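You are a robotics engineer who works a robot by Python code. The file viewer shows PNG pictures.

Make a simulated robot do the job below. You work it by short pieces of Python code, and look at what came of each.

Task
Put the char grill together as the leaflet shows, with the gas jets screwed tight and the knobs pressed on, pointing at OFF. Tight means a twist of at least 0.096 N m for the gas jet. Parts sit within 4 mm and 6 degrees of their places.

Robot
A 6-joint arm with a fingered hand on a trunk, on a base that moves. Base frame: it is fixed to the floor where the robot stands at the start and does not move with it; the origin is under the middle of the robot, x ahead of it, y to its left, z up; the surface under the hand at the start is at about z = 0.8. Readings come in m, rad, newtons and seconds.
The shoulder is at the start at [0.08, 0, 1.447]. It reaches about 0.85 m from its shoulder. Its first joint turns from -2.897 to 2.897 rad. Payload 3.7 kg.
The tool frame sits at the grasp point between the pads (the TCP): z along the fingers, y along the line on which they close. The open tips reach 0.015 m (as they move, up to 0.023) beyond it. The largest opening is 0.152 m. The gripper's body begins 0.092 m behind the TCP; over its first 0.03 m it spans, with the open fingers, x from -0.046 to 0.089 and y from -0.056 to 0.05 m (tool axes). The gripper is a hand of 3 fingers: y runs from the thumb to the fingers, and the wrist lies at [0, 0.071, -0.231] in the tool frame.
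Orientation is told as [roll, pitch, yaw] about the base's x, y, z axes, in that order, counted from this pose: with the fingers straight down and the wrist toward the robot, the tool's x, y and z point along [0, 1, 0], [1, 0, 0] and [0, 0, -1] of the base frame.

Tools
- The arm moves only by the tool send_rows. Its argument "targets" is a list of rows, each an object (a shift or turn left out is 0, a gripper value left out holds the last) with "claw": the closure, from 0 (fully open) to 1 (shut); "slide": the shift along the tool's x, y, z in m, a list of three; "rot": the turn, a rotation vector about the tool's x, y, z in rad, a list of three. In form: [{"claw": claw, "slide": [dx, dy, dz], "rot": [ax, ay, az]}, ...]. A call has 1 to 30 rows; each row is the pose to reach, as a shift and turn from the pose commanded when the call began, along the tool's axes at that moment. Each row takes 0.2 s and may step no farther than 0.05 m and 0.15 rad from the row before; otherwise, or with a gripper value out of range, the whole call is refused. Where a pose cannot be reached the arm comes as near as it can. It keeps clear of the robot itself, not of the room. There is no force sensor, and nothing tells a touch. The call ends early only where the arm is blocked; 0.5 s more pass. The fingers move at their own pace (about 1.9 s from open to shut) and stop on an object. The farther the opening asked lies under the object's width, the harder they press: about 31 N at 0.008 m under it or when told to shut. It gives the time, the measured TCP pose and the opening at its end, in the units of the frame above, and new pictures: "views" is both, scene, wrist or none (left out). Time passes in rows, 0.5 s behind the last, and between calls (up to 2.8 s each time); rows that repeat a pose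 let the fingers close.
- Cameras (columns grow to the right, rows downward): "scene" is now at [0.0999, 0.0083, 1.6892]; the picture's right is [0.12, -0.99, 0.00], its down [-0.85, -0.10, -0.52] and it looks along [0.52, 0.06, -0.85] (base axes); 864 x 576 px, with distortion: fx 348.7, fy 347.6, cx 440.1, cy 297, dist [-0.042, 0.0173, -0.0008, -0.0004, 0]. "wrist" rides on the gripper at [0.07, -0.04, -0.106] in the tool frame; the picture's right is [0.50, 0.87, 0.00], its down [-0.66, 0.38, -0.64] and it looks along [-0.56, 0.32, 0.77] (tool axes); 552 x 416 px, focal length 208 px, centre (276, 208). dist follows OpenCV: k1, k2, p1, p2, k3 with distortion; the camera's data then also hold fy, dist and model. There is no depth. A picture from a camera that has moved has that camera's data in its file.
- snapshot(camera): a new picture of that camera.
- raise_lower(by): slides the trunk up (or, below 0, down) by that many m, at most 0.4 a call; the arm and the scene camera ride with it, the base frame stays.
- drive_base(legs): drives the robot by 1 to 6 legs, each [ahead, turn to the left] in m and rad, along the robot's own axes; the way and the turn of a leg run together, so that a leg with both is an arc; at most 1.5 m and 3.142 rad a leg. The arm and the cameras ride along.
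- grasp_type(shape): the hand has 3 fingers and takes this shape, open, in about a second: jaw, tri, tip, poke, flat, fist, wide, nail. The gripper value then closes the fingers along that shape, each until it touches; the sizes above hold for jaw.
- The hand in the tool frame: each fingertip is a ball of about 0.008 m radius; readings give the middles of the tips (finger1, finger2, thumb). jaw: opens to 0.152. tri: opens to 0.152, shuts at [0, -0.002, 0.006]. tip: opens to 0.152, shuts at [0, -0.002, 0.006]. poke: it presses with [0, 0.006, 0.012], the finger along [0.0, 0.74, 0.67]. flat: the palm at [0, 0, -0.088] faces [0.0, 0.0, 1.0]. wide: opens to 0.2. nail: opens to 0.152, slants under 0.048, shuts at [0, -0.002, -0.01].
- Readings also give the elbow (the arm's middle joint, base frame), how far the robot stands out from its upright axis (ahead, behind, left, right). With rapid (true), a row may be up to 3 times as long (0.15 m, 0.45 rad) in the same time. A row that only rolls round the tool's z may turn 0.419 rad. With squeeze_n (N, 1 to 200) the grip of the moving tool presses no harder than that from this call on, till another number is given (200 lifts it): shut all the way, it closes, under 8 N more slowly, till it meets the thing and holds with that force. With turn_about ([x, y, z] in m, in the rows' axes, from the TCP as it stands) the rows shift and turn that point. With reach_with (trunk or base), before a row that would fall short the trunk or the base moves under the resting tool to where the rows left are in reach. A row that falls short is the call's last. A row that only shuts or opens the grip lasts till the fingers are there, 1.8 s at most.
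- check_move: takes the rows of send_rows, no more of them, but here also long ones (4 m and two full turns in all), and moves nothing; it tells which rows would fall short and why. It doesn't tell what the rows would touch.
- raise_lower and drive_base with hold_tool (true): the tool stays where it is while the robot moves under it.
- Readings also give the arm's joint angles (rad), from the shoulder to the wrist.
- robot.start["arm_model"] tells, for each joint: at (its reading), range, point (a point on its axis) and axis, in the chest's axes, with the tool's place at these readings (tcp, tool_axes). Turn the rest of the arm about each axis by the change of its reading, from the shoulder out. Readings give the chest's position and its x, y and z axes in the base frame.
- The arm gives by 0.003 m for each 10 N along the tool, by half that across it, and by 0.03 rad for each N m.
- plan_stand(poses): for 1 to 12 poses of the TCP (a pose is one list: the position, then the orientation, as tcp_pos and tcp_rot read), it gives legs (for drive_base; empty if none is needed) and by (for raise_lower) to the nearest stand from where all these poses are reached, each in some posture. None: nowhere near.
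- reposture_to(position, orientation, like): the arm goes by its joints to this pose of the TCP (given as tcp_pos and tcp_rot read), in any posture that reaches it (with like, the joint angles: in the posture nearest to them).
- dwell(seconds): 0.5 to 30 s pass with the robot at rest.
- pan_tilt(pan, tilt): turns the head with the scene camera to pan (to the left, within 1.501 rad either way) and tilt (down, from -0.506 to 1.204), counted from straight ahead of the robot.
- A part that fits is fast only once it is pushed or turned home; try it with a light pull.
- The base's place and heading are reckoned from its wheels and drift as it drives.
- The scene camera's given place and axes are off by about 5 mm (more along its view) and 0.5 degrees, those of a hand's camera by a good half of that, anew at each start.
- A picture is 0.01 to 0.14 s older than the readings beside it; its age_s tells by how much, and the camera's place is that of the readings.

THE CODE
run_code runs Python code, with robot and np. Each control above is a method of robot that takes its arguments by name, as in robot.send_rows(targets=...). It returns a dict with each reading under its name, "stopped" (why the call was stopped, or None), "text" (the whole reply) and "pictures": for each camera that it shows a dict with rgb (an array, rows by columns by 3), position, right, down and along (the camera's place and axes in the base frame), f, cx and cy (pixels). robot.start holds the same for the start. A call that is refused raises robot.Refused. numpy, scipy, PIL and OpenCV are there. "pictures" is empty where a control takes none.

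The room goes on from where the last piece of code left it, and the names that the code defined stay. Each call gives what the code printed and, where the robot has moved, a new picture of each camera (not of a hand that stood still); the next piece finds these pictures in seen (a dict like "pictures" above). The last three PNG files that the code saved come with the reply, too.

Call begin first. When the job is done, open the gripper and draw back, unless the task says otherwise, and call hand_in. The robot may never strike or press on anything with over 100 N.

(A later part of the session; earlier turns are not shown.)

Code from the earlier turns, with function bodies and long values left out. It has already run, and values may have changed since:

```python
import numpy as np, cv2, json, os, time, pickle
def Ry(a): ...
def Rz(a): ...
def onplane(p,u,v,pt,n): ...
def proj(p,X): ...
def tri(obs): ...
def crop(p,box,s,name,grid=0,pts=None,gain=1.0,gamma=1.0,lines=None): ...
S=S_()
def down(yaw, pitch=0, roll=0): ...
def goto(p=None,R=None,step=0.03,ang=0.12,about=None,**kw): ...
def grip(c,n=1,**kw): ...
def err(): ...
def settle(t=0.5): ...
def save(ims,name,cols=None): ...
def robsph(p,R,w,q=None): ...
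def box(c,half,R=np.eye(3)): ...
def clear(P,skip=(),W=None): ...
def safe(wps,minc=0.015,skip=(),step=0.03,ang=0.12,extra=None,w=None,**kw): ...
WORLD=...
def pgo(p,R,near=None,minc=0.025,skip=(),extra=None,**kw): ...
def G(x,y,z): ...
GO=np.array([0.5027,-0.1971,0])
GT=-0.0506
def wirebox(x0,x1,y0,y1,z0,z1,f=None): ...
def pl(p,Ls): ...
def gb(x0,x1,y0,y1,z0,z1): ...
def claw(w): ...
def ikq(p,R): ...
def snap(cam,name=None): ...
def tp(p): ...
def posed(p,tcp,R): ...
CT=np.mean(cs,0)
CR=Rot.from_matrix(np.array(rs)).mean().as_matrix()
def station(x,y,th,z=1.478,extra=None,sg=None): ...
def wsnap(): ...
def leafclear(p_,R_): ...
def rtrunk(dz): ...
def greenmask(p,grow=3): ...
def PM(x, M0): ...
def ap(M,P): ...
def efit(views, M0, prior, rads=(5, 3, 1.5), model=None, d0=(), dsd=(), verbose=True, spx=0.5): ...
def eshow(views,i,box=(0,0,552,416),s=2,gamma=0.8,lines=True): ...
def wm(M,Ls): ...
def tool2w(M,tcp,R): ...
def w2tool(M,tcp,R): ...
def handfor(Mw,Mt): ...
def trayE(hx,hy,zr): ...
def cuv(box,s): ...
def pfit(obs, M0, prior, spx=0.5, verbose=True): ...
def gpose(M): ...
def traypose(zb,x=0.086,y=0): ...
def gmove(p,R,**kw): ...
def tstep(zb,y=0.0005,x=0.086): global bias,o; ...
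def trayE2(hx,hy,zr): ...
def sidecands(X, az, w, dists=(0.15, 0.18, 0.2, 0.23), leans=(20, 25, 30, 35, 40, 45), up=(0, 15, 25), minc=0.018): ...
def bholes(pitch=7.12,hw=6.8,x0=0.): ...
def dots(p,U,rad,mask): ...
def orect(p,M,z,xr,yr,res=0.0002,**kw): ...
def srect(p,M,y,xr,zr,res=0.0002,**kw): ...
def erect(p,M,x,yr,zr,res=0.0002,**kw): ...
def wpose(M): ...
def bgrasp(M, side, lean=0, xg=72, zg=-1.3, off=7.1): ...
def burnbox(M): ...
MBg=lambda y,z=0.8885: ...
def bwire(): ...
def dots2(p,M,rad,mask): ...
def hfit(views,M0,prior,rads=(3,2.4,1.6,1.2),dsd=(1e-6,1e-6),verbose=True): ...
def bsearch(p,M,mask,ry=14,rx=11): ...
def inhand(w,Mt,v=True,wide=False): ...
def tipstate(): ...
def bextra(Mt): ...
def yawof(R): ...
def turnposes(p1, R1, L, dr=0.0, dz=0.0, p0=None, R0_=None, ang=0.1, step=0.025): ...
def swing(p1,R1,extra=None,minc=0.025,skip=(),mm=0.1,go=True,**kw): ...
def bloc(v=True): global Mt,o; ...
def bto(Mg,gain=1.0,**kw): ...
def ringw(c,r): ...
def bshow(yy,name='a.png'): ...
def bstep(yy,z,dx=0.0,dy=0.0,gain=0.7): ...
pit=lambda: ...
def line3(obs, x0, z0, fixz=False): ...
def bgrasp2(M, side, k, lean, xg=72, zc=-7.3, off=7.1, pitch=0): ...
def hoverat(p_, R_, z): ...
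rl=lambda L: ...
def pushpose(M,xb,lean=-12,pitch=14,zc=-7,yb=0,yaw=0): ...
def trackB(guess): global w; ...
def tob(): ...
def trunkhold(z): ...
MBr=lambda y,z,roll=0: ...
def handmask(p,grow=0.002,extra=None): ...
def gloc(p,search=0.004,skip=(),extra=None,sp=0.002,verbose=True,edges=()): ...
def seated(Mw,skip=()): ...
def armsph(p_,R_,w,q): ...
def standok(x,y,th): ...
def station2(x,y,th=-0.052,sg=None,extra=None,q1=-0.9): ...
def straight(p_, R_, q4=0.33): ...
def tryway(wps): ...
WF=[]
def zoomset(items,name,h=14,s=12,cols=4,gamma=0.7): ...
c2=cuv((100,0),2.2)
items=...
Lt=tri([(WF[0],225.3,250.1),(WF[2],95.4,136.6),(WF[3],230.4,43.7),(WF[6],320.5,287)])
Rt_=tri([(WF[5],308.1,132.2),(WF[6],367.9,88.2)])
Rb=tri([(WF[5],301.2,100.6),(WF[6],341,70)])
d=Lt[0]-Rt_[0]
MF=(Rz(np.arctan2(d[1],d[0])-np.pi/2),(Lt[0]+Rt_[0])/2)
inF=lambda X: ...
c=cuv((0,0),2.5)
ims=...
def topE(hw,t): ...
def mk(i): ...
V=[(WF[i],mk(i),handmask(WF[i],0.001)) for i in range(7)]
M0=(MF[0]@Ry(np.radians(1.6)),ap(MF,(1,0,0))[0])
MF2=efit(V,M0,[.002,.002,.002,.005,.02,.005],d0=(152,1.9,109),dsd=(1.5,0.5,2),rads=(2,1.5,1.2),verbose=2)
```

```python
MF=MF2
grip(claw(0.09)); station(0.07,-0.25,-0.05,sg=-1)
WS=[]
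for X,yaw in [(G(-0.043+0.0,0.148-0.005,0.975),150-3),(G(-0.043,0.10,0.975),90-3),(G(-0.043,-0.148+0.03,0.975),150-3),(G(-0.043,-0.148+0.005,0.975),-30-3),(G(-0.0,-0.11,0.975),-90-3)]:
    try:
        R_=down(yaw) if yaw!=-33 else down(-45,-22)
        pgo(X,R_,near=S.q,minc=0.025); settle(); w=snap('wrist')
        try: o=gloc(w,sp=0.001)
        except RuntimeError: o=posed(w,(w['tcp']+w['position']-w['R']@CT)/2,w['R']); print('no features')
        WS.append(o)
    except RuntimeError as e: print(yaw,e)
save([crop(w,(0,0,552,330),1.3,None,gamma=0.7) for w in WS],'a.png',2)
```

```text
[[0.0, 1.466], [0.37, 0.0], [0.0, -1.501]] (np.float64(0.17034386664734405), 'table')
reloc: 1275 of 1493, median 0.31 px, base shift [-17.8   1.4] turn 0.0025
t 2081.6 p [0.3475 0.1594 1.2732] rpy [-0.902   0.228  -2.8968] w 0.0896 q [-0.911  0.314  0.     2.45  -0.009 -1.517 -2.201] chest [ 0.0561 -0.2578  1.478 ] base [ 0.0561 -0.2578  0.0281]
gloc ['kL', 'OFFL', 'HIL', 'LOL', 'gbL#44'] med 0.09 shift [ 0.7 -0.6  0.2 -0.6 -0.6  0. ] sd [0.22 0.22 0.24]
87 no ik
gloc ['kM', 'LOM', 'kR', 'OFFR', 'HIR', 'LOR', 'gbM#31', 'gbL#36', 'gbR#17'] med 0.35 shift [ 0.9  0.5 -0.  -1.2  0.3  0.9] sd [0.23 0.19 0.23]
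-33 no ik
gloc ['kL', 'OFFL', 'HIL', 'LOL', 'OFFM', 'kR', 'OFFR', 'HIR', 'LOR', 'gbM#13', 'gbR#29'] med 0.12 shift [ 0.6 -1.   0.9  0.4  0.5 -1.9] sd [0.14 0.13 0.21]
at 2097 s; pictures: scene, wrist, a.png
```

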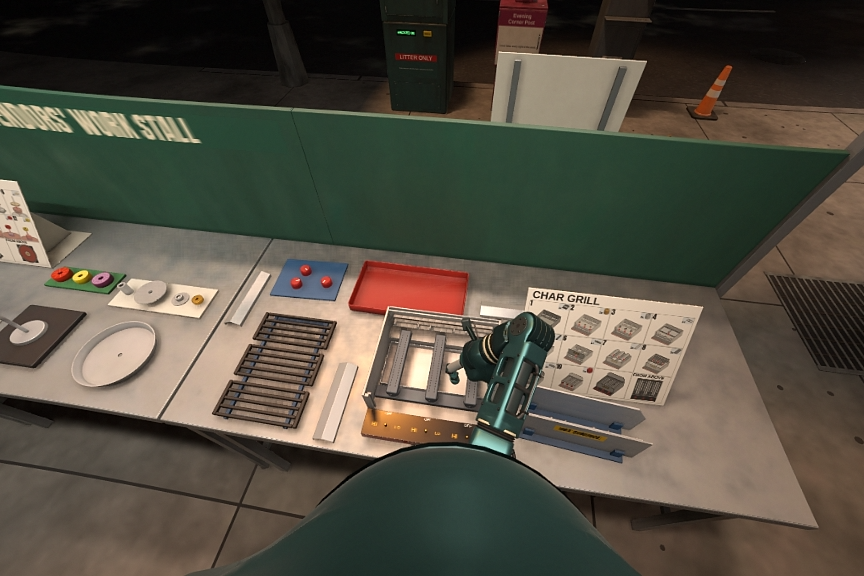

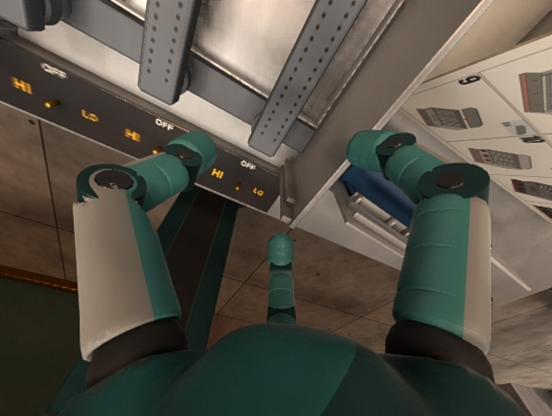

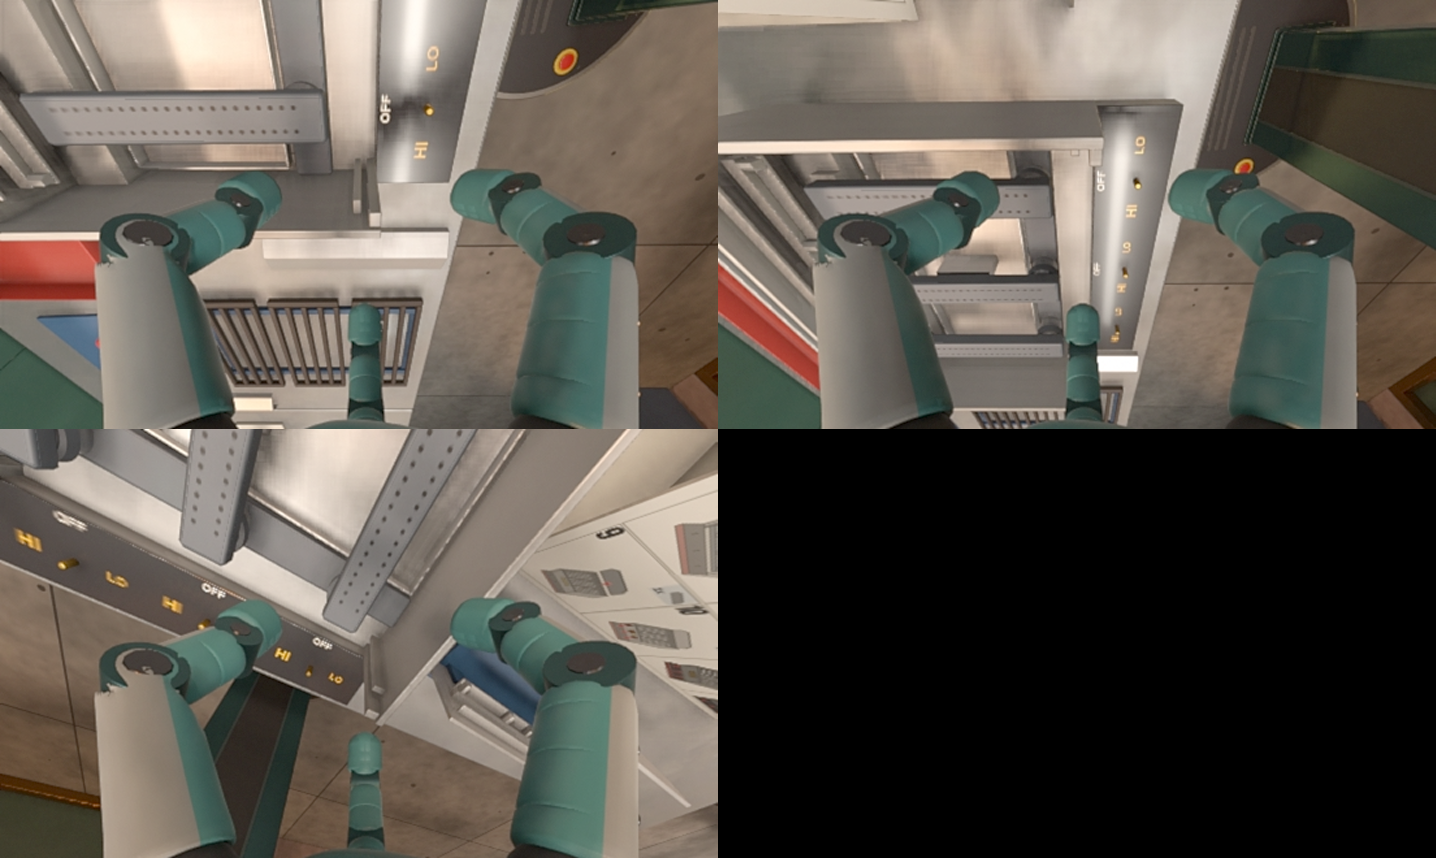

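```python
def camover(C,R_): return np.array(C)-R_@CT
def vshot(p_,R_,minc=0.02,**kw):
    pgo(p_,R_,near=S.q,minc=minc); settle(); w=snap('wrist')
    try: return gloc(w,sp=0.001,**kw)
    except RuntimeError: print('no features'); return posed(w,(w['tcp']+w['position']-w['R']@CT)/2,w['R'])
R_=down(-93); WS.append(vshot(camover(G(-0.02,-0.135,1.075),R_),R_))
R_=down(147); WS.append(vshot(camover(G(-0.043,-0.175,1.075),R_),R_)); WS.append(vshot(camover(G(-0.043,0.125,1.075),R_),R_))
MG=(Rz(GT),np.r_[GO[:2],0])
ims=[]
for o,yy in ((WS[3],-150),(WS[4],-150),(WS[5],150)):
    ims.append(orect(o,MG,934.5,(-62,-22),(yy-18,yy+18),0.0001,grid=0.002,gamma=0.7))
for o,yy in ((WS[3],-150),(WS[4],-150),(WS[5],150)):
    ims.append(orect(o,MG,912,(-62,-22),(yy-18,yy+18),0.0001,grid=0.002,gamma=0.7))
save(ims,'a.png',3)
save([crop(o,(*(proj(o,G(-0.043,yy,0.90))[0]-35),*(proj(o,G(-0.043,yy,0.90))[0]+35)),8,None,gamma=0.7) for o,yy in ((WS[0],0.148),(WS[2],-0.148),(WS[5],0.148),(WS[3],-0.148))],'b.png',2)
```

```text
Traceback (most recent call last):
  File "code206", line 6, in <module>
    R_=down(-93); WS.append(vshot(camover(G(-0.02,-0.135,1.075),R_),R_))
                            ~~~~~^^^^^^^^^^^^^^^^^^^^^^^^^^^^^^^^^^^^^^
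  File "code206", line 3, in vshot
    pgo(p_,R_,near=S.q,minc=minc); settle(); w=snap('wrist')
    ~~~^^^^^^^^^^^^^^^^^^^^^^^^^^
RuntimeError: no ik
at 2097 s; pictures: none, as the robot has not moved
```

```python
def camshot(C,X,yaws=range(-180,180,15),leans=(0,-12,-24),minc=0.02,**kw):
    c=[]
    for yaw in yaws:
        for ln in leans:
            R_=down(yaw,ln); p_=camover(C,R_); d=CR.T@(R_.T@(np.array(X)-C)); u,v=d[:2]/d[2]*208+[276,208]
            if d[2]<0 or not(25<v<125 and 90<u<460): continue
            q,m=ikq(p_,R_)
            if m<0.08: continue
            cl=clear(robsph(p_,R_,S.w,q))[0]
            if cl>minc: c.append((np.abs(q-S.q).sum()+abs(ln)*0.02+abs(u-276)*0.003,yaw,ln,p_,R_))
    b=min(c,key=lambda a:a[0]); print('yaw',b[1],'lean',b[2]); return vshot(b[3],b[4],minc,**kw)
WS.append(camshot(G(-0.03,-0.13,1.075),G(-0.043,-0.15,0.925)))
WS.append(camshot(G(-0.043,-0.172,1.075),G(-0.043,-0.15,0.925))); WS.append(camshot(G(-0.043,0.125,1.075),G(-0.043,0.15,0.925)))
MG=(Rz(GT),np.r_[GO[:2],0])
ims=[]
for z in (934.5,912):
  for o,yy in ((WS[3],-150),(WS[4],-150),(WS[5],150)):
    ims.append(orect(o,MG,z,(-62,-22),(yy-18,yy+18),0.0001,grid=0.002,gamma=0.7))
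save(ims,'a.png',3)
save([crop(o,(*(proj(o,G(-0.043,yy,0.90))[0]-35),*(proj(o,G(-0.043,yy,0.90))[0]+35)),8,None,gamma=0.7) for o,yy in ((WS[0],0.148),(WS[2],-0.148),(WS[5],0.148),(WS[3],-0.148))],'b.png',2)
```

```text
yaw -120 lean 0
gloc ['kL', 'OFFL', 'HIL', 'LOL', 'kM', 'OFFM', 'HIM', 'LOM', 'kR', 'OFFR', 'HIR', 'LOR'] med 0.18 shift [ 0.6 -0.4  0.  -0.1  0.1  0.5] sd [0.28 0.21 0.38]
yaw -135 lean 0
gloc ['kL', 'OFFL', 'HIL', 'LOL', 'kM', 'OFFM', 'LOM', 'kR', 'OFFR', 'HIR', 'LOR'] med 0.14 shift [ 1.3 -0.5  0.1  0.3 -0.4  0.2] sd [0.28 0.23 0.43]
yaw -90 lean -12
gloc ['kL', 'OFFL', 'HIL', 'LOL', 'kM', 'OFFM', 'HIM', 'LOM', 'kR', 'OFFR', 'gbM#29', 'gbL#11', 'gbR#20'] med 0.22 shift [ 0.  -0.5  0.3 -0.9  0.7 -1. ] sd [0.14 0.13 0.2 ]
at 2104 s; pictures: scene, wrist, a.png, b.png
```

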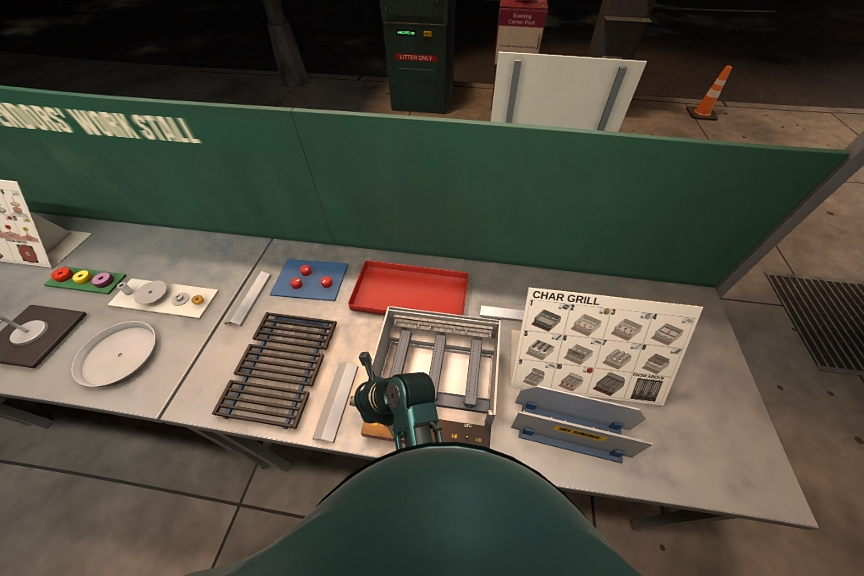

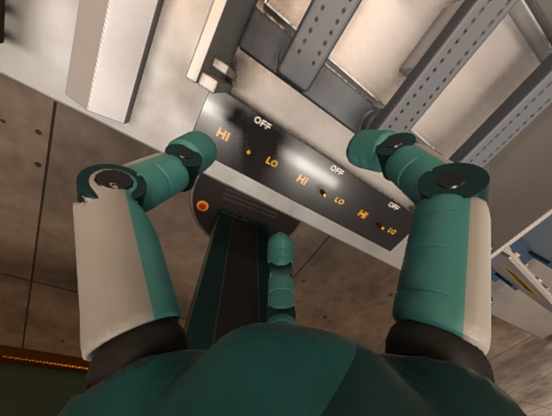

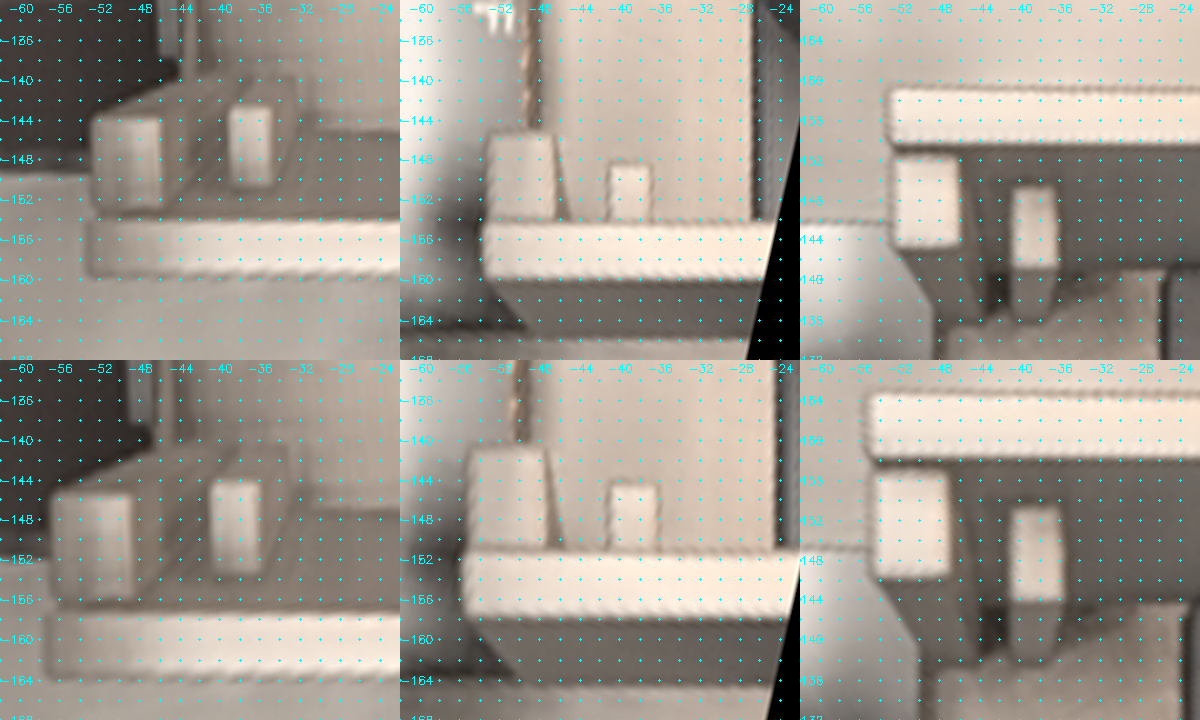

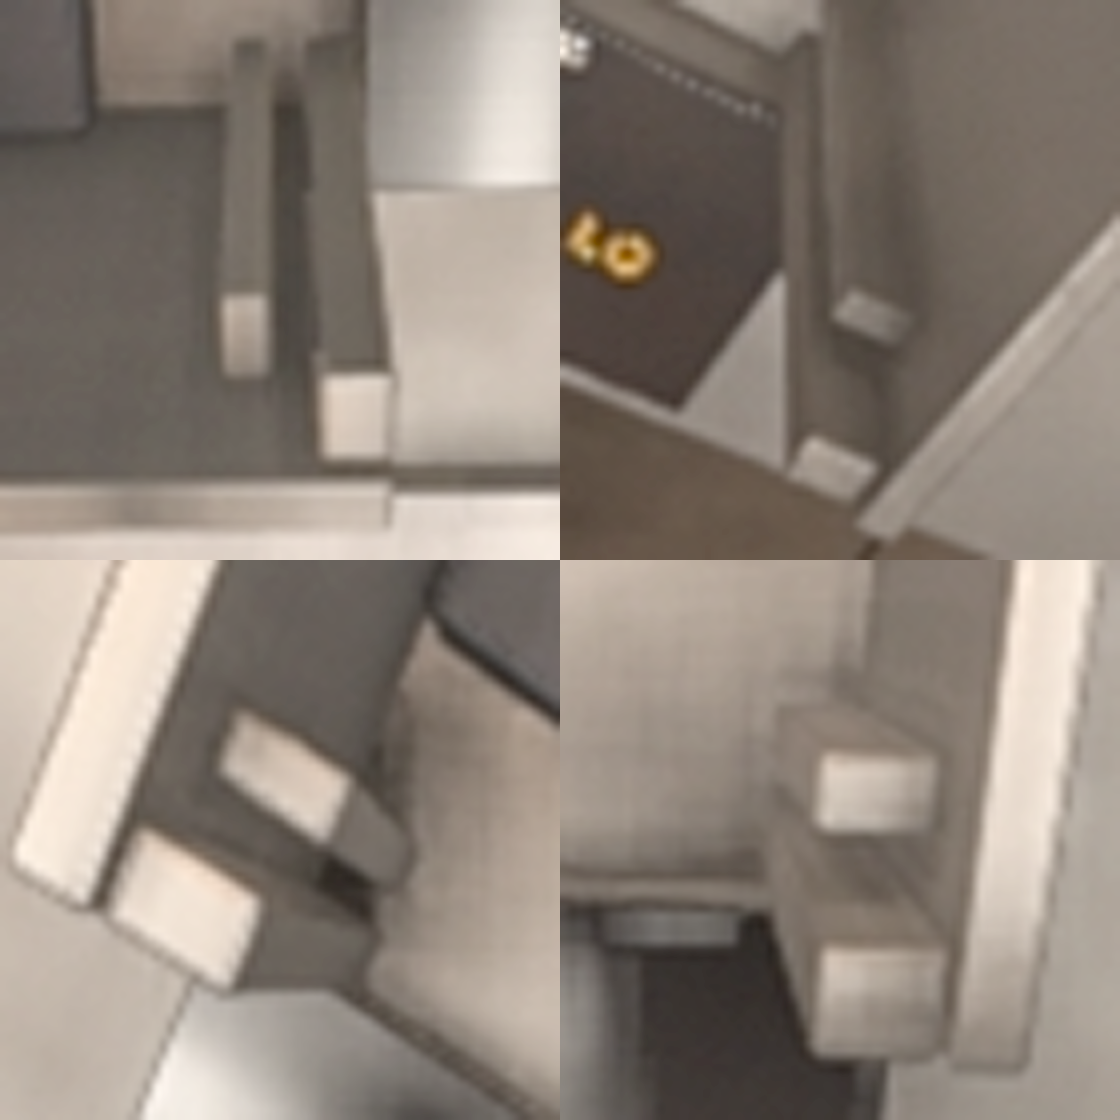

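```python
WORLD['gL']=gb(-53,212.5,153.7,159.5,800,934.5); WORLD['gR']=gb(-53,212.5,-159.9,-154.1,800,934.5)
WORLD['front']=box(ap(MF,(0,0,-54))[0],[0.002,0.1525,0.0545],MF[0]); WORLD['frontl']=box(ap(MF,(11,0,-38))[0],[0.010,0.141,0.021],MF[0])
grip(claw(0.04)); station(0.035,-0.64,0.0,sg=-1)
def fgrasp(M,zc=-8,off=4.0):
    B=Rz(np.arctan2(M[0][1,0],M[0][0,0])); R=B@down(180); return ap(M,(0,0,zc))[0]+B@[-off/1000,0,0.006],R
pF,RF=fgrasp(MF); print([round(float(ikq(pF+[0,0,h],RF)[1]),2) for h in (0,0.05,0.14,0.18)],clear(robsph(pF,RF,0.03,ikq(pF,RF)[0]),('front',)))
grip(claw(0.03)); pgo(pF+[0,0,0.06],RF,minc=0.02); safe([(pF+[0,0,0.025],RF)],minc=0.004,step=0.012); settle(); w=wsnap()
def fE(hw=152.25,t=1.8,h=108.4):
    return [((t,-hw+3,0),(t,hw-3,0)),((-t,-hw+3,0),(-t,hw-3,0)),((-t+.3,hw,0),(t-.3,hw,0)),((t,hw,-1),(t,hw,-14)),((10.6,-138,-17.3),(10.6,138,-17.3)),((3,139,-17.3),(10.3,139,-17.3))]
def fwire():
    f=lambda x,y,z:np.array([x,y,z])
    return wirebox(-1.8,1.8,-152.25,152.25,-108.4,0,f=f)+[np.array([(1.8,139,-17.3),(10.6,139,-17.3),(10.6,-139,-17.3),(1.8,-139,-17.3)]),np.array([(10.6,141,-45),(21,141,-45),(21,-141,-45),(10.6,-141,-45)])]
crop(w,(150,0,450,300),4,'a.png',gamma=0.7,lines=pl(w,wm(MF,fwire())));
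```

```text
[[0.0, 1.49], [-0.383, 0.0], [0.0, -1.518]] (np.float64(0.17674151546923778), 'legR')
reloc: 1193 of 1465, median 0.40 px, base shift [15.4 -0.6] turn -0.0040
t 2126.5 p [ 0.3517 -0.2343  1.2668] rpy [-0.905   0.227  -2.9328] w 0.0406 q [-0.906  0.298  0.     2.445 -0.009 -1.494 -2.197] chest [ 0.0461 -0.6439  1.4774] base [ 0.0461 -0.6439  0.0009]
[0.23, 0.24, 0.25, 0.18] (np.float64(0.011748910315713628), 'splash')
at 2132 s; pictures: scene, wrist, a.png
```

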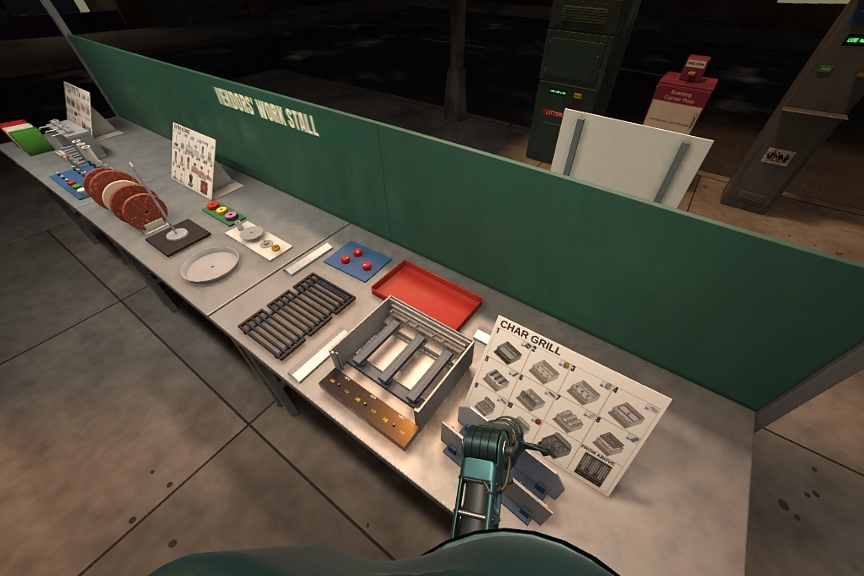

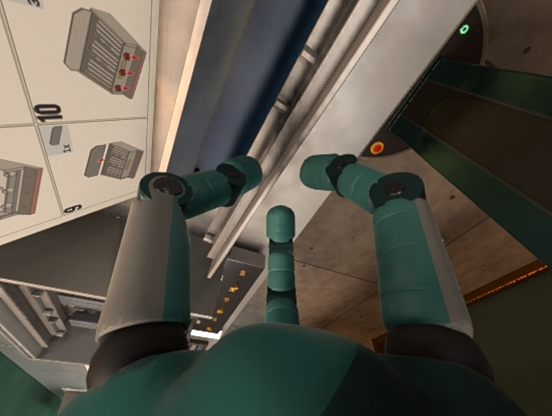

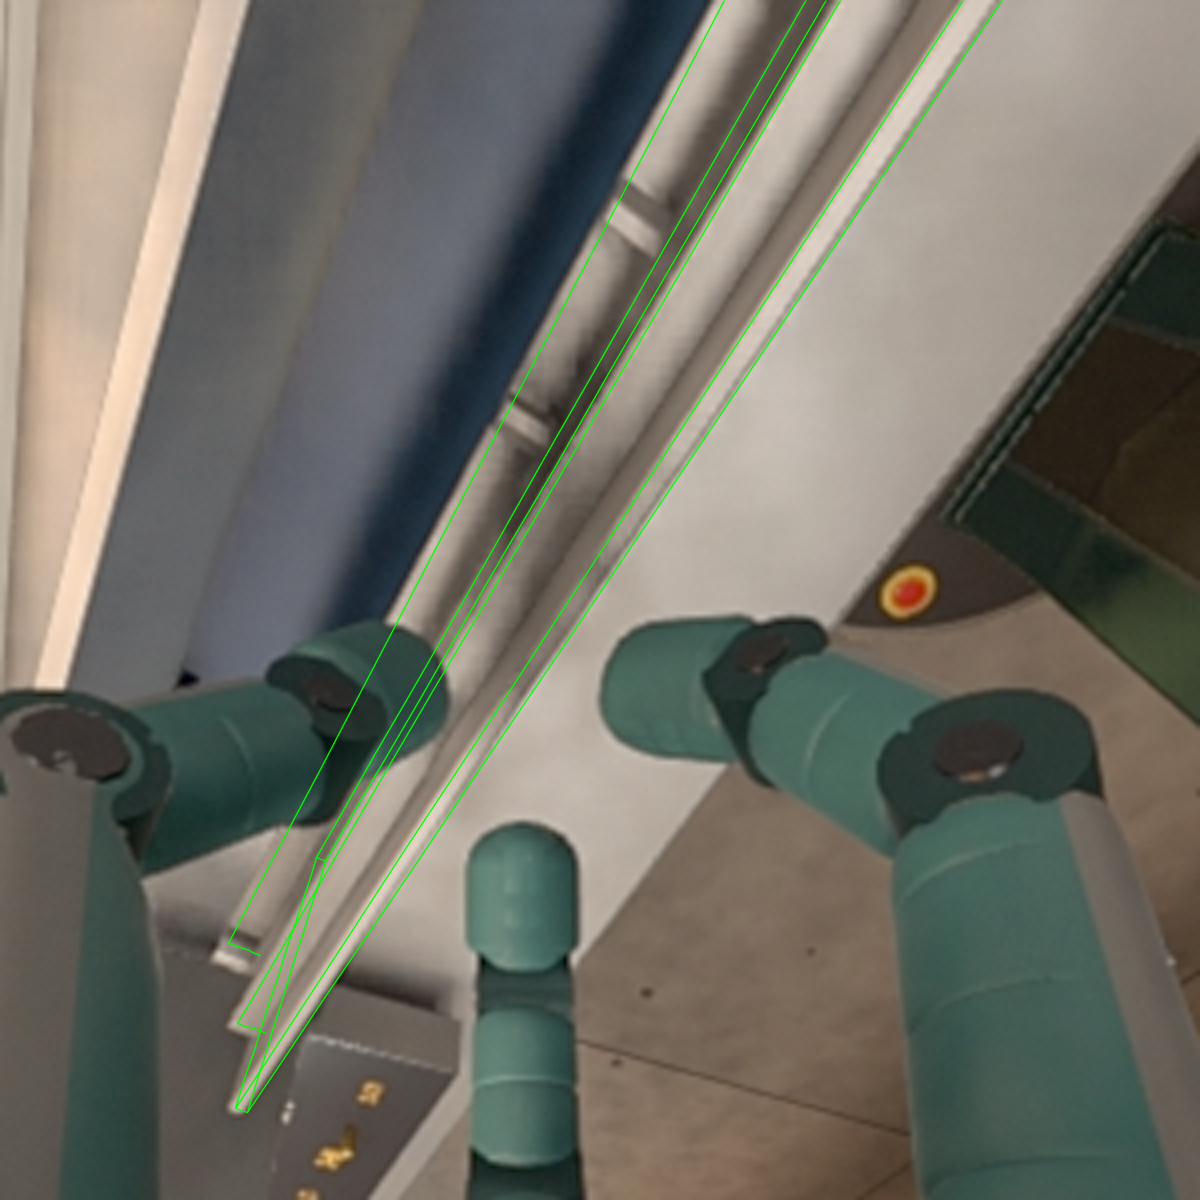

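```python
def ledE(x1,z1,x2,z2): return [((1.8,-149,0),(1.8,149,0)),((-1.8,-149,0),(-1.8,149,0)),((x1,-136,z1),(x1,136,z1)),((x2,-128,z2),(x2,-76,z2)),((x2,-26,z2),(x2,26,z2)),((x2,76,z2),(x2,128,z2))]
V=[(x,ledE,handmask(x,0.001)) for x in (WF[0],WF[1],WF[2],WF[5],WF[6],w)]
M=efit(V,MF,[.0003,.0003,.0003,.001,.003,.001],d0=(11.2,-17.3,22,-45),dsd=(1,1,1,2),rads=(1.8,1.3),verbose=2); FD=efit.dims
bias=S.pc-w['tcp']; safe([(pF+bias,RF)],minc=0.0,step=0.006,skip=('frontl',)); settle(); w0=wsnap(); print(err(),w0['tcp']-pF)
def fE(): return ledE(*FD)+[((-1.5,152.25,0),(1.5,152.25,0)),((1.8,152.25,-1),(1.8,152.25,-14)),((3,139.3,FD[1]),(10.3,139.3,FD[1]))]
def fhand(w,M0,prior=(.002,.002,.001,.02,.02,.02),rads=(3,2,1.3),v=True):
    global V
    V=[(tp(w),fE(),greenmask(w,1)|handmask(w,0.0))]; return efit(V,M0,prior,rads=rads,verbose=v)
Mt=fhand(w0,w2tool(MF,w0['tcp'],w0['R']),rads=(2,1.3),v=2); print(wpose(tool2w(Mt,w0['tcp'],w0['R']))); tob()
save([eshow(V,0,(150,0,450,320),3.5)],'a.png')
```

```text
efit d [ 0.3 -0.  -0.2] [ 0.02 -0.05 -0.19] dims [ 11.  -17.1  22.4 -41.9] sd [0.1 0.3 0.2] [0.06 0.17 0.03] [0.2 0.7 0.2 0.6]
   [(0, 0, 122, -0.3), (0, 1, 122, -0.7), (0, 2, 102, -0.2), (0, 3, 14, 0.3), (0, 4, 17, -0.3), (0, 5, 9, -0.8), (1, 0, 57, 0.4), (1, 1, 59, 0.2), (1, 2, 57, 0.1), (1, 3, 25, 0.9), (1, 4, 13, 0.2), (2, 0, 57, 0.8), (2, 1, 52, 0.2), (2, 2, 84, 1.1), (2, 3, 16, 0.4), (2, 4, 17, 0.4), (2, 5, 19, 0.6), (3, 0, 36, 0.2), (3, 1, 44, 0.1), (3, 2, 22, 0.2), (3, 3, 13, 0.1), (3, 4, 6, -0.1), (4, 0, 58, -0.1), (4, 1, 57, -0.6), (4, 2, 56, -0.2), (4, 3, 15, -0.5), (4, 4, 9, -0.4), (4, 5, 6, -0.2), (5, 0, 151, -0.6), (5, 1, 151, -0.4), (5, 2, 104, -0.7), (5, 3, 15, -0.2), (5, 4, 16, -0.6), (5, 5, 9, -0.4)]
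(array([0.4558, 0.6658, 0.8796]), array([ 0.0964, -0.1303,  0.214 ])) [-0.0012  0.0025  0.001 ]
efit d [-1.4 -0.4  0.1] [ 0.09 -0.55  0.44] dims [] sd [1.7 0.3 0.8] [0.42 0.42 0.13] []
   [(0, 0, 196, 0.0), (0, 1, 194, 0.1), (0, 2, 125, -0.0), (0, 5, 11, 0.2), (0, 6, 2, -0.3), (0, 7, 4, -0.0), (0, 8, 2, 0.6)]
(array([ 436. , -560.6,  914.3]), array([ 0.56,  1.83, -9.03]))
  tips on burner [[-16.5, -19.5, -7.1], [-18.6, 21.1, -7.9], [17.1, 1.4, -6.1]]
at 2134 s; pictures: scene, wrist, a.png
```

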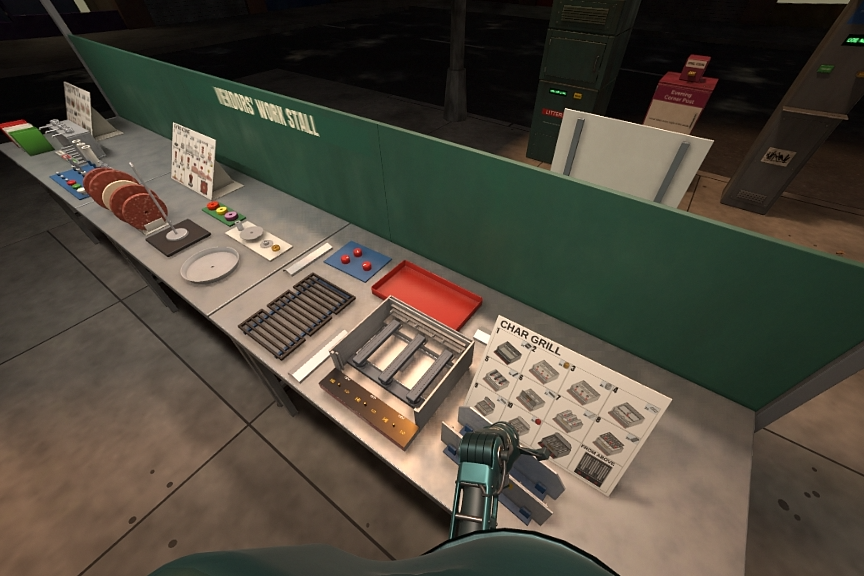

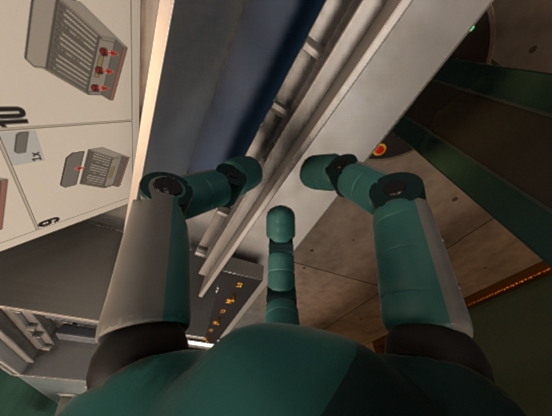

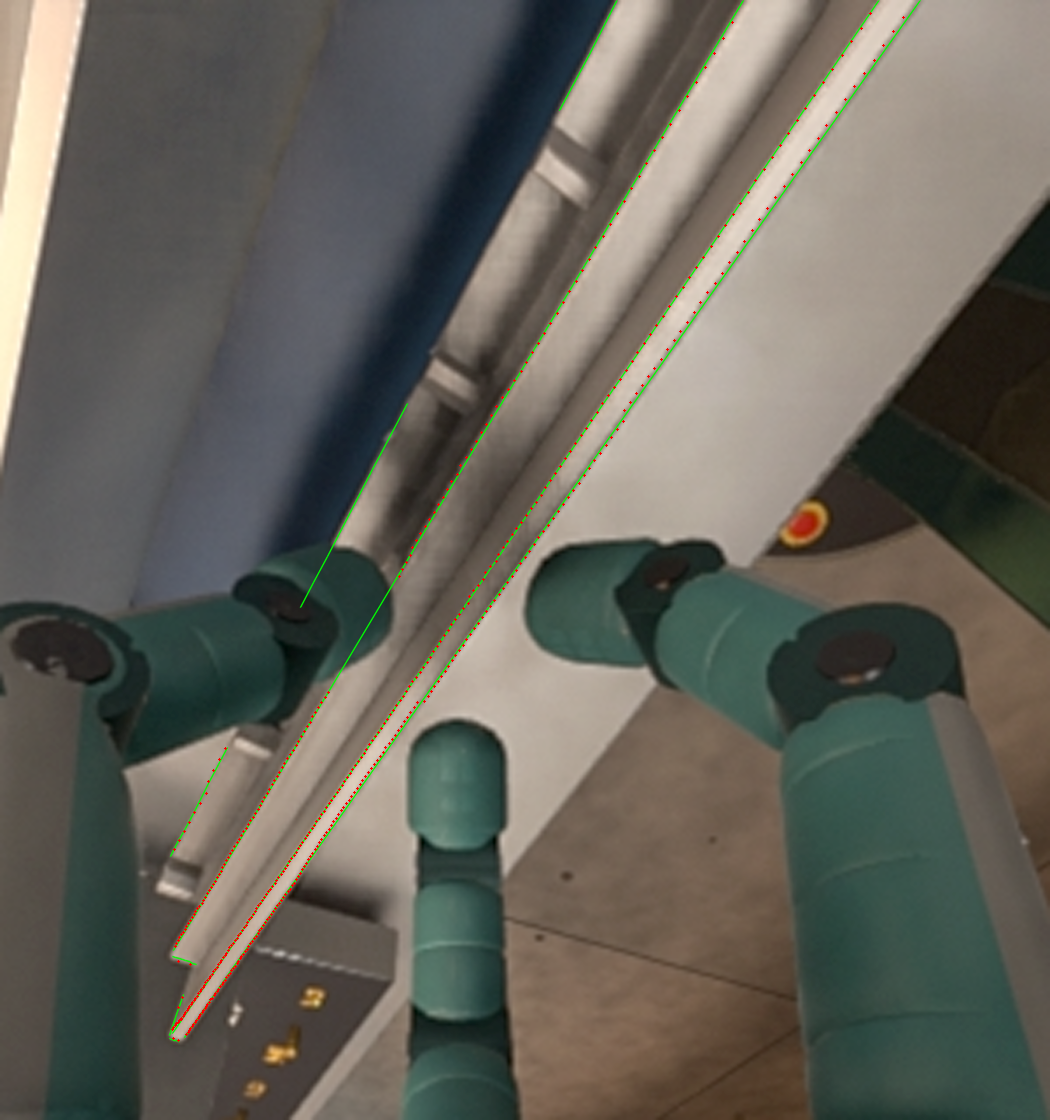

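```python
def greenmask(p,grow=3):
    im=cv2.GaussianBlur(p['rgb'],(0,0),0.8).astype(int); g=(im[...,1]>im[...,0]*1.15+3)&(im[...,1]>im[...,2]*0.93)
    return cv2.dilate(g.astype(np.uint8),np.ones((2*grow+1,)*2,np.uint8))>0
zoomset([(w0,ap(Mt,(17,-68,-34))[0]+0) if False else (tp(w0),ap(Mt,(17,-68,-34))[0]),(tp(w0),ap(Mt,(17,-34,-34))[0]),(WF[2],ap(MF,(17,68,-34))[0]),(WF[2],ap(MF,(17,34,-34))[0]),(WF[2],ap(MF,(17,-34,-34))[0]),(WF[2],ap(MF,(17,-68,-34))[0]),(WF[1],ap(MF,(17,-68,-34))[0]),(WF[1],ap(MF,(17,-34,-34))[0])],'a.png')
save([orect(x,M_,-34,(5,28),(-150,150),0.00025,grid=0.005,gamma=0.7) for x,M_ in ((tp(w0),Mt),(w,MF),(WF[0],MF),(WF[1],MF),(WF[2],MF),(WF[3],MF),(WF[5],MF),(WF[6],MF))],'b.png')
```

```text
at 2134 s; pictures: a.png, b.png
```

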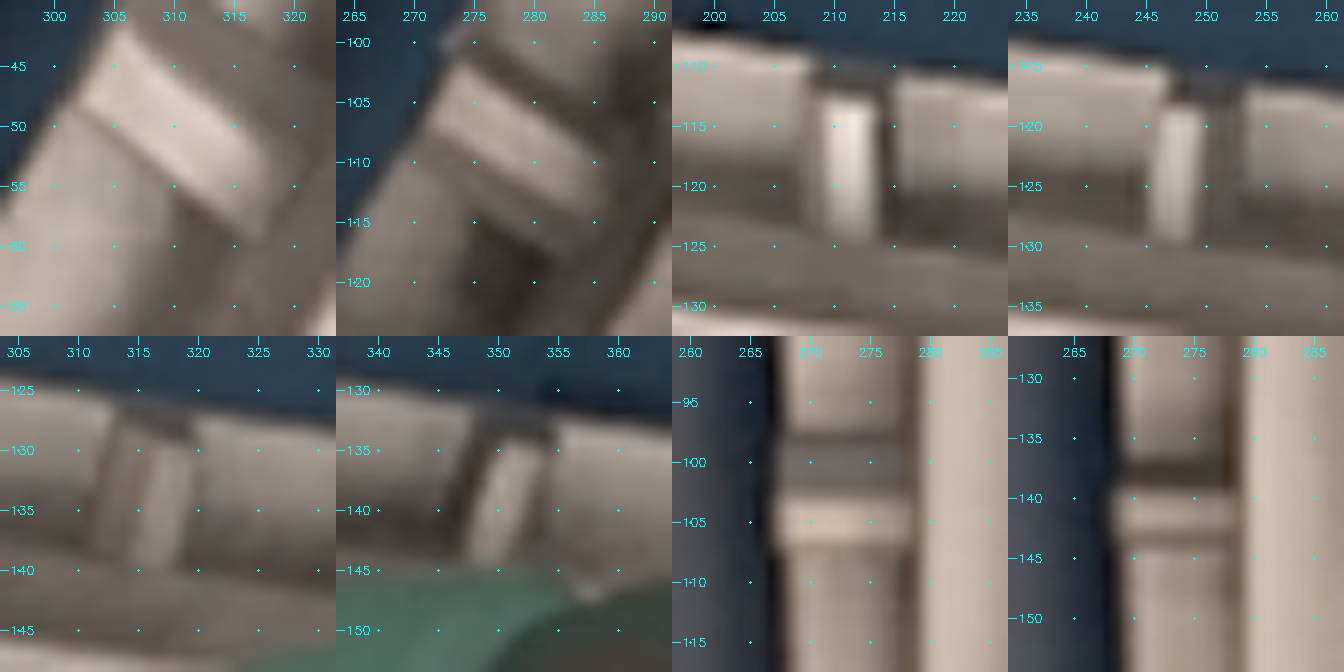

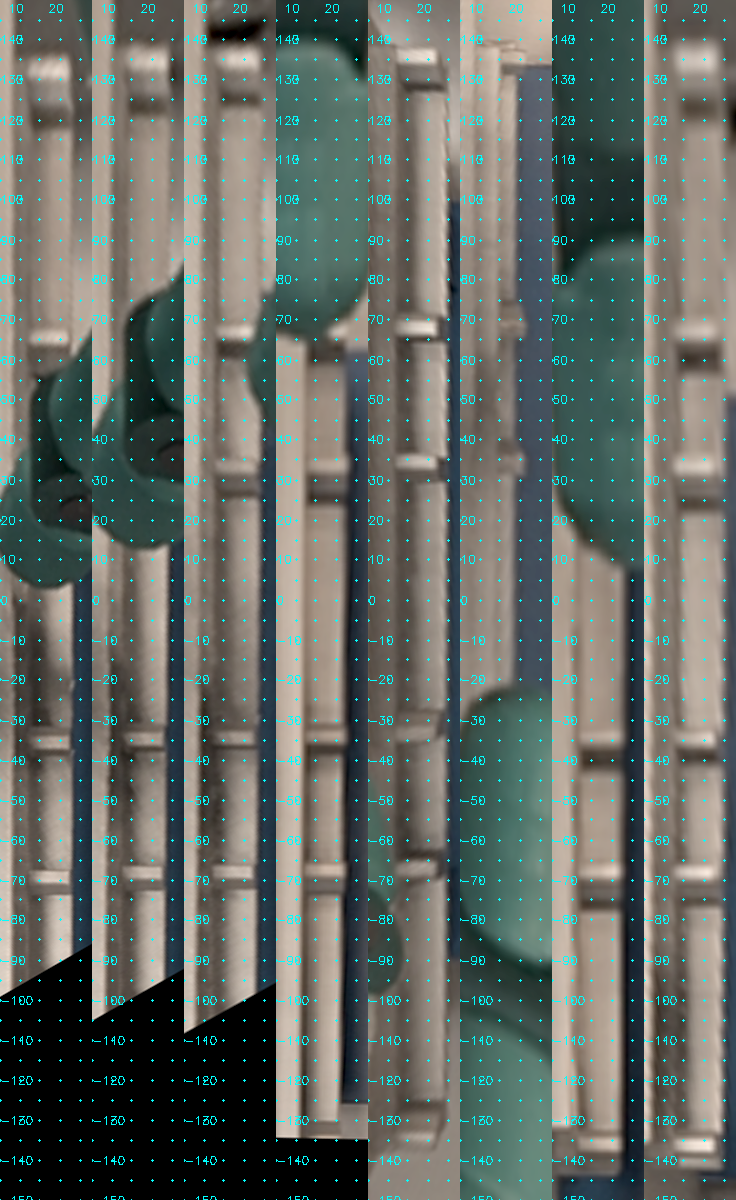

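```python
def fE():
    g=[((13,y+s*1.6,-35),(21,y+s*1.6,-35),dict(sp=2,sign=-s)) for y in (-67.7,-34.2,34.2,67.7) for s in (1,-1)]
    return ledE(*FD)+[((-1.5,152.25,0),(1.5,152.25,0)),((1.8,152.25,-1),(1.8,152.25,-14)),((3,139.3,FD[1]),(10.3,139.3,FD[1]))]+g
M0=w2tool(MF,w0['tcp'],w0['R'])
for sgn in (1,-1):
    def fE():
        g=[((13,y+s*1.6,-35),(21,y+s*1.6,-35),dict(sp=2,sign=sgn*s)) for y in (-67.7,-34.2,34.2,67.7) for s in (1,-1)]
        return ledE(*FD)+[((-1.5,152.25,0),(1.5,152.25,0)),((1.8,152.25,-1),(1.8,152.25,-14)),((3,139.3,FD[1]),(10.3,139.3,FD[1]))]+g
    Mt=fhand(w0,M0,rads=(2,1.3),v=2); print(sgn,wpose(tool2w(Mt,w0['tcp'],w0['R'])))
    save([eshow(V,0,(230,20,340,130),8)],'a.png' if sgn>0 else 'b.png')
```

```text
efit d [ 0.  -0.6 -0.5] [-0.08 -0.48  0.44] dims [] sd [0.1 0.1 0.3] [0.24 0.18 0.06] []
   [(0, 0, 197, 0.0), (0, 1, 196, 0.1), (0, 2, 126, 0.0), (0, 3, 12, 0.1), (0, 4, 14, -0.1), (0, 5, 11, 0.2), (0, 6, 2, -0.1), (0, 7, 4, 0.0), (0, 8, 2, 1.1), (0, 9, 7, -0.6), (0, 10, 7, 0.2), (0, 11, 6, -0.0), (0, 12, 6, 0.3), (0, 15, 4, -0.1), (0, 16, 4, -0.1)]
1 (array([ 436. , -562. ,  914.9]), array([ 0.48,  2.  , -9.03]))
efit d [-0.8  0.4  3.1] [ 0.84 -0.27  0.39] dims [] sd [0.2 0.2 0.5] [0.29 0.31 0.08] []
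   [(0, 0, 189, 0.1), (0, 1, 188, 0.4), (0, 2, 124, -0.1), (0, 3, 12, 0.0), (0, 4, 14, -0.2), (0, 5, 11, 0.1), (0, 6, 2, 0.7), (0, 7, 3, 0.9), (0, 9, 6, -0.5), (0, 10, 5, 0.5), (0, 11, 1, -1.8), (0, 15, 4, -0.6), (0, 16, 3, -0.2)]
-1 (array([ 435.1, -561. ,  911.3]), array([ 0.28,  1.07, -8.99]))
at 2134 s; pictures: a.png, b.png
```

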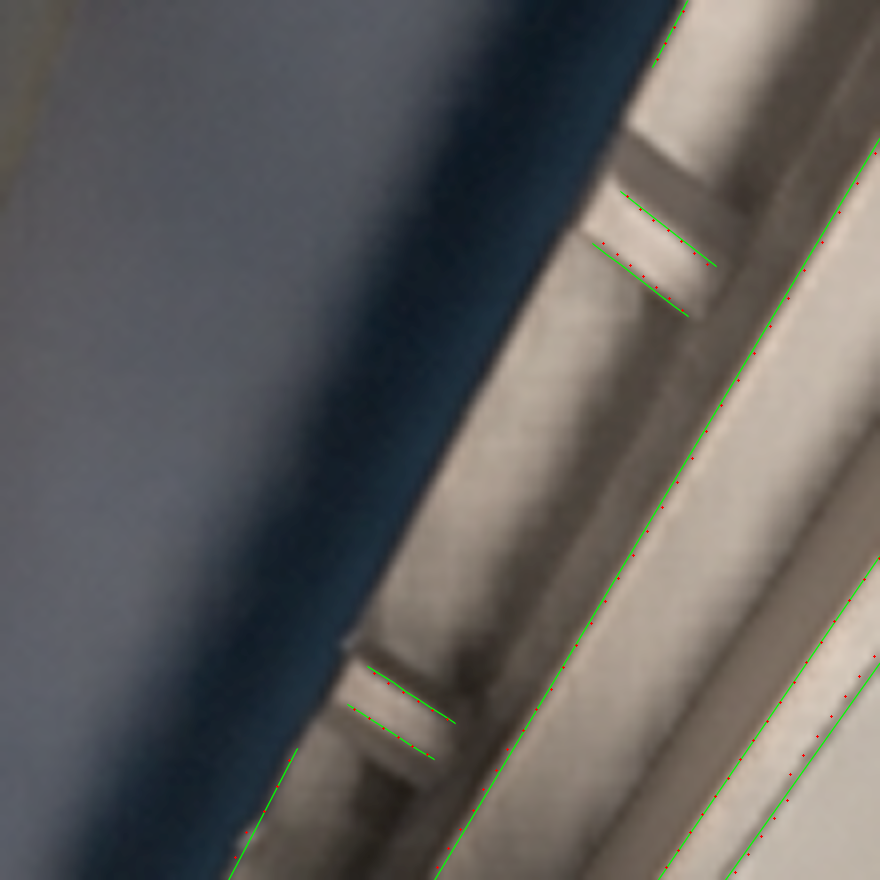

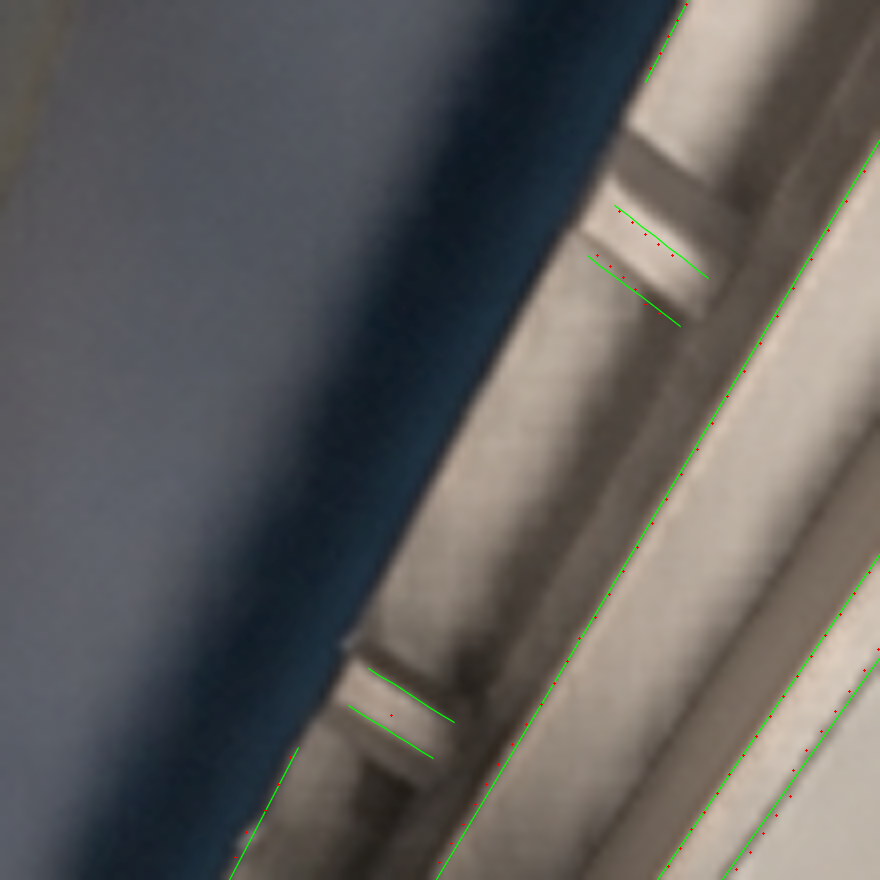

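```python
sgn=1
Mt=fhand(w0,M0,rads=(2,1.3),v=0); tob()
def fwide(w,M0):
    # coarse to fine, with the long edges first
    M=efit([(tp(w),ledE(*FD)[:3],greenmask(w,1)|handmask(w,0.0))],M0,(.001,.002,.001,.01,.005,.01),rads=(3,2),verbose=0)
    return fhand(w,M,rads=(2.5,1.8,1.3),v=0)
def fres(): 
    return len(efit.obs)
def ftrack(v=True):
    global w,Mt
    w=wsnap(); Mt=fhand(w,Mt,prior=(.002,.002,.001,.04,.03,.03),rads=(3,2.2,1.5,1.2),v=0); Mw=tool2w(Mt,w['tcp'],w['R'])
    if v: print(*tipstate(),wpose(Mw),len(efit.obs)); tob()
    return Mw
goto(S.pc+MF[0]@[0,-0.002,-0.0005],step=0.003); Mt=(Mt[0],Mt[1]+Mt[0]@[0,0.002,0.0005]); ftrack()
for sq in (5,10,15):
    grip(1.0,squeeze_n=sq); grip(1.0,n=4); ftrack()
save([eshow(V,0,(150,0,450,320),3.5)],'a.png')
```

```text
tips on burner [[-16.7, -18.1, -7.8], [-18.7, 22.5, -8.5], [17.0, 2.8, -6.6]]
w 30.0 r [22.9 23.8 23.2] [5.8 6.2 5.8] (array([ 435.9, -561.5,  915.1]), array([ 0.52,  2.04, -9.1 ])) 15
  tips on burner [[-16.8, -21.0, -8.9], [-18.8, 19.6, -9.6], [16.9, -0.1, -7.7]]
w 7.6 r [ 8.1  6.5 16. ] [5.8 7.7 5. ] (array([ 435.3, -561.5,  915.1]), array([ 0.44,  1.87, -9.04])) 14
  tips on burner [[-10.3, -7.3, -8.4], [-8.0, 5.5, -10.3], [10.1, 0.3, -6.9]]
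w 7.5 r [ 8.1  5.6 15.7] [5.8 7.5 5.2] (array([ 434.8, -561.5,  915.1]), array([ 0.35,  1.7 , -8.96])) 14
  tips on burner [[-9.8, -7.3, -8.4], [-8.1, 4.3, -10.1], [10.3, -0.5, -7.2]]
w 7.8 r [ 7.1  6.1 15.7] [6.  5.7 5.2] (array([ 434.1, -561.8,  914.6]), array([ 0.31,  1.75, -8.95])) 15
  tips on burner [[-7.8, -7.1, -8.8], [-8.6, 4.5, -8.6], [10.5, -0.5, -7.4]]
at 2140 s; pictures: scene, wrist, a.png
```

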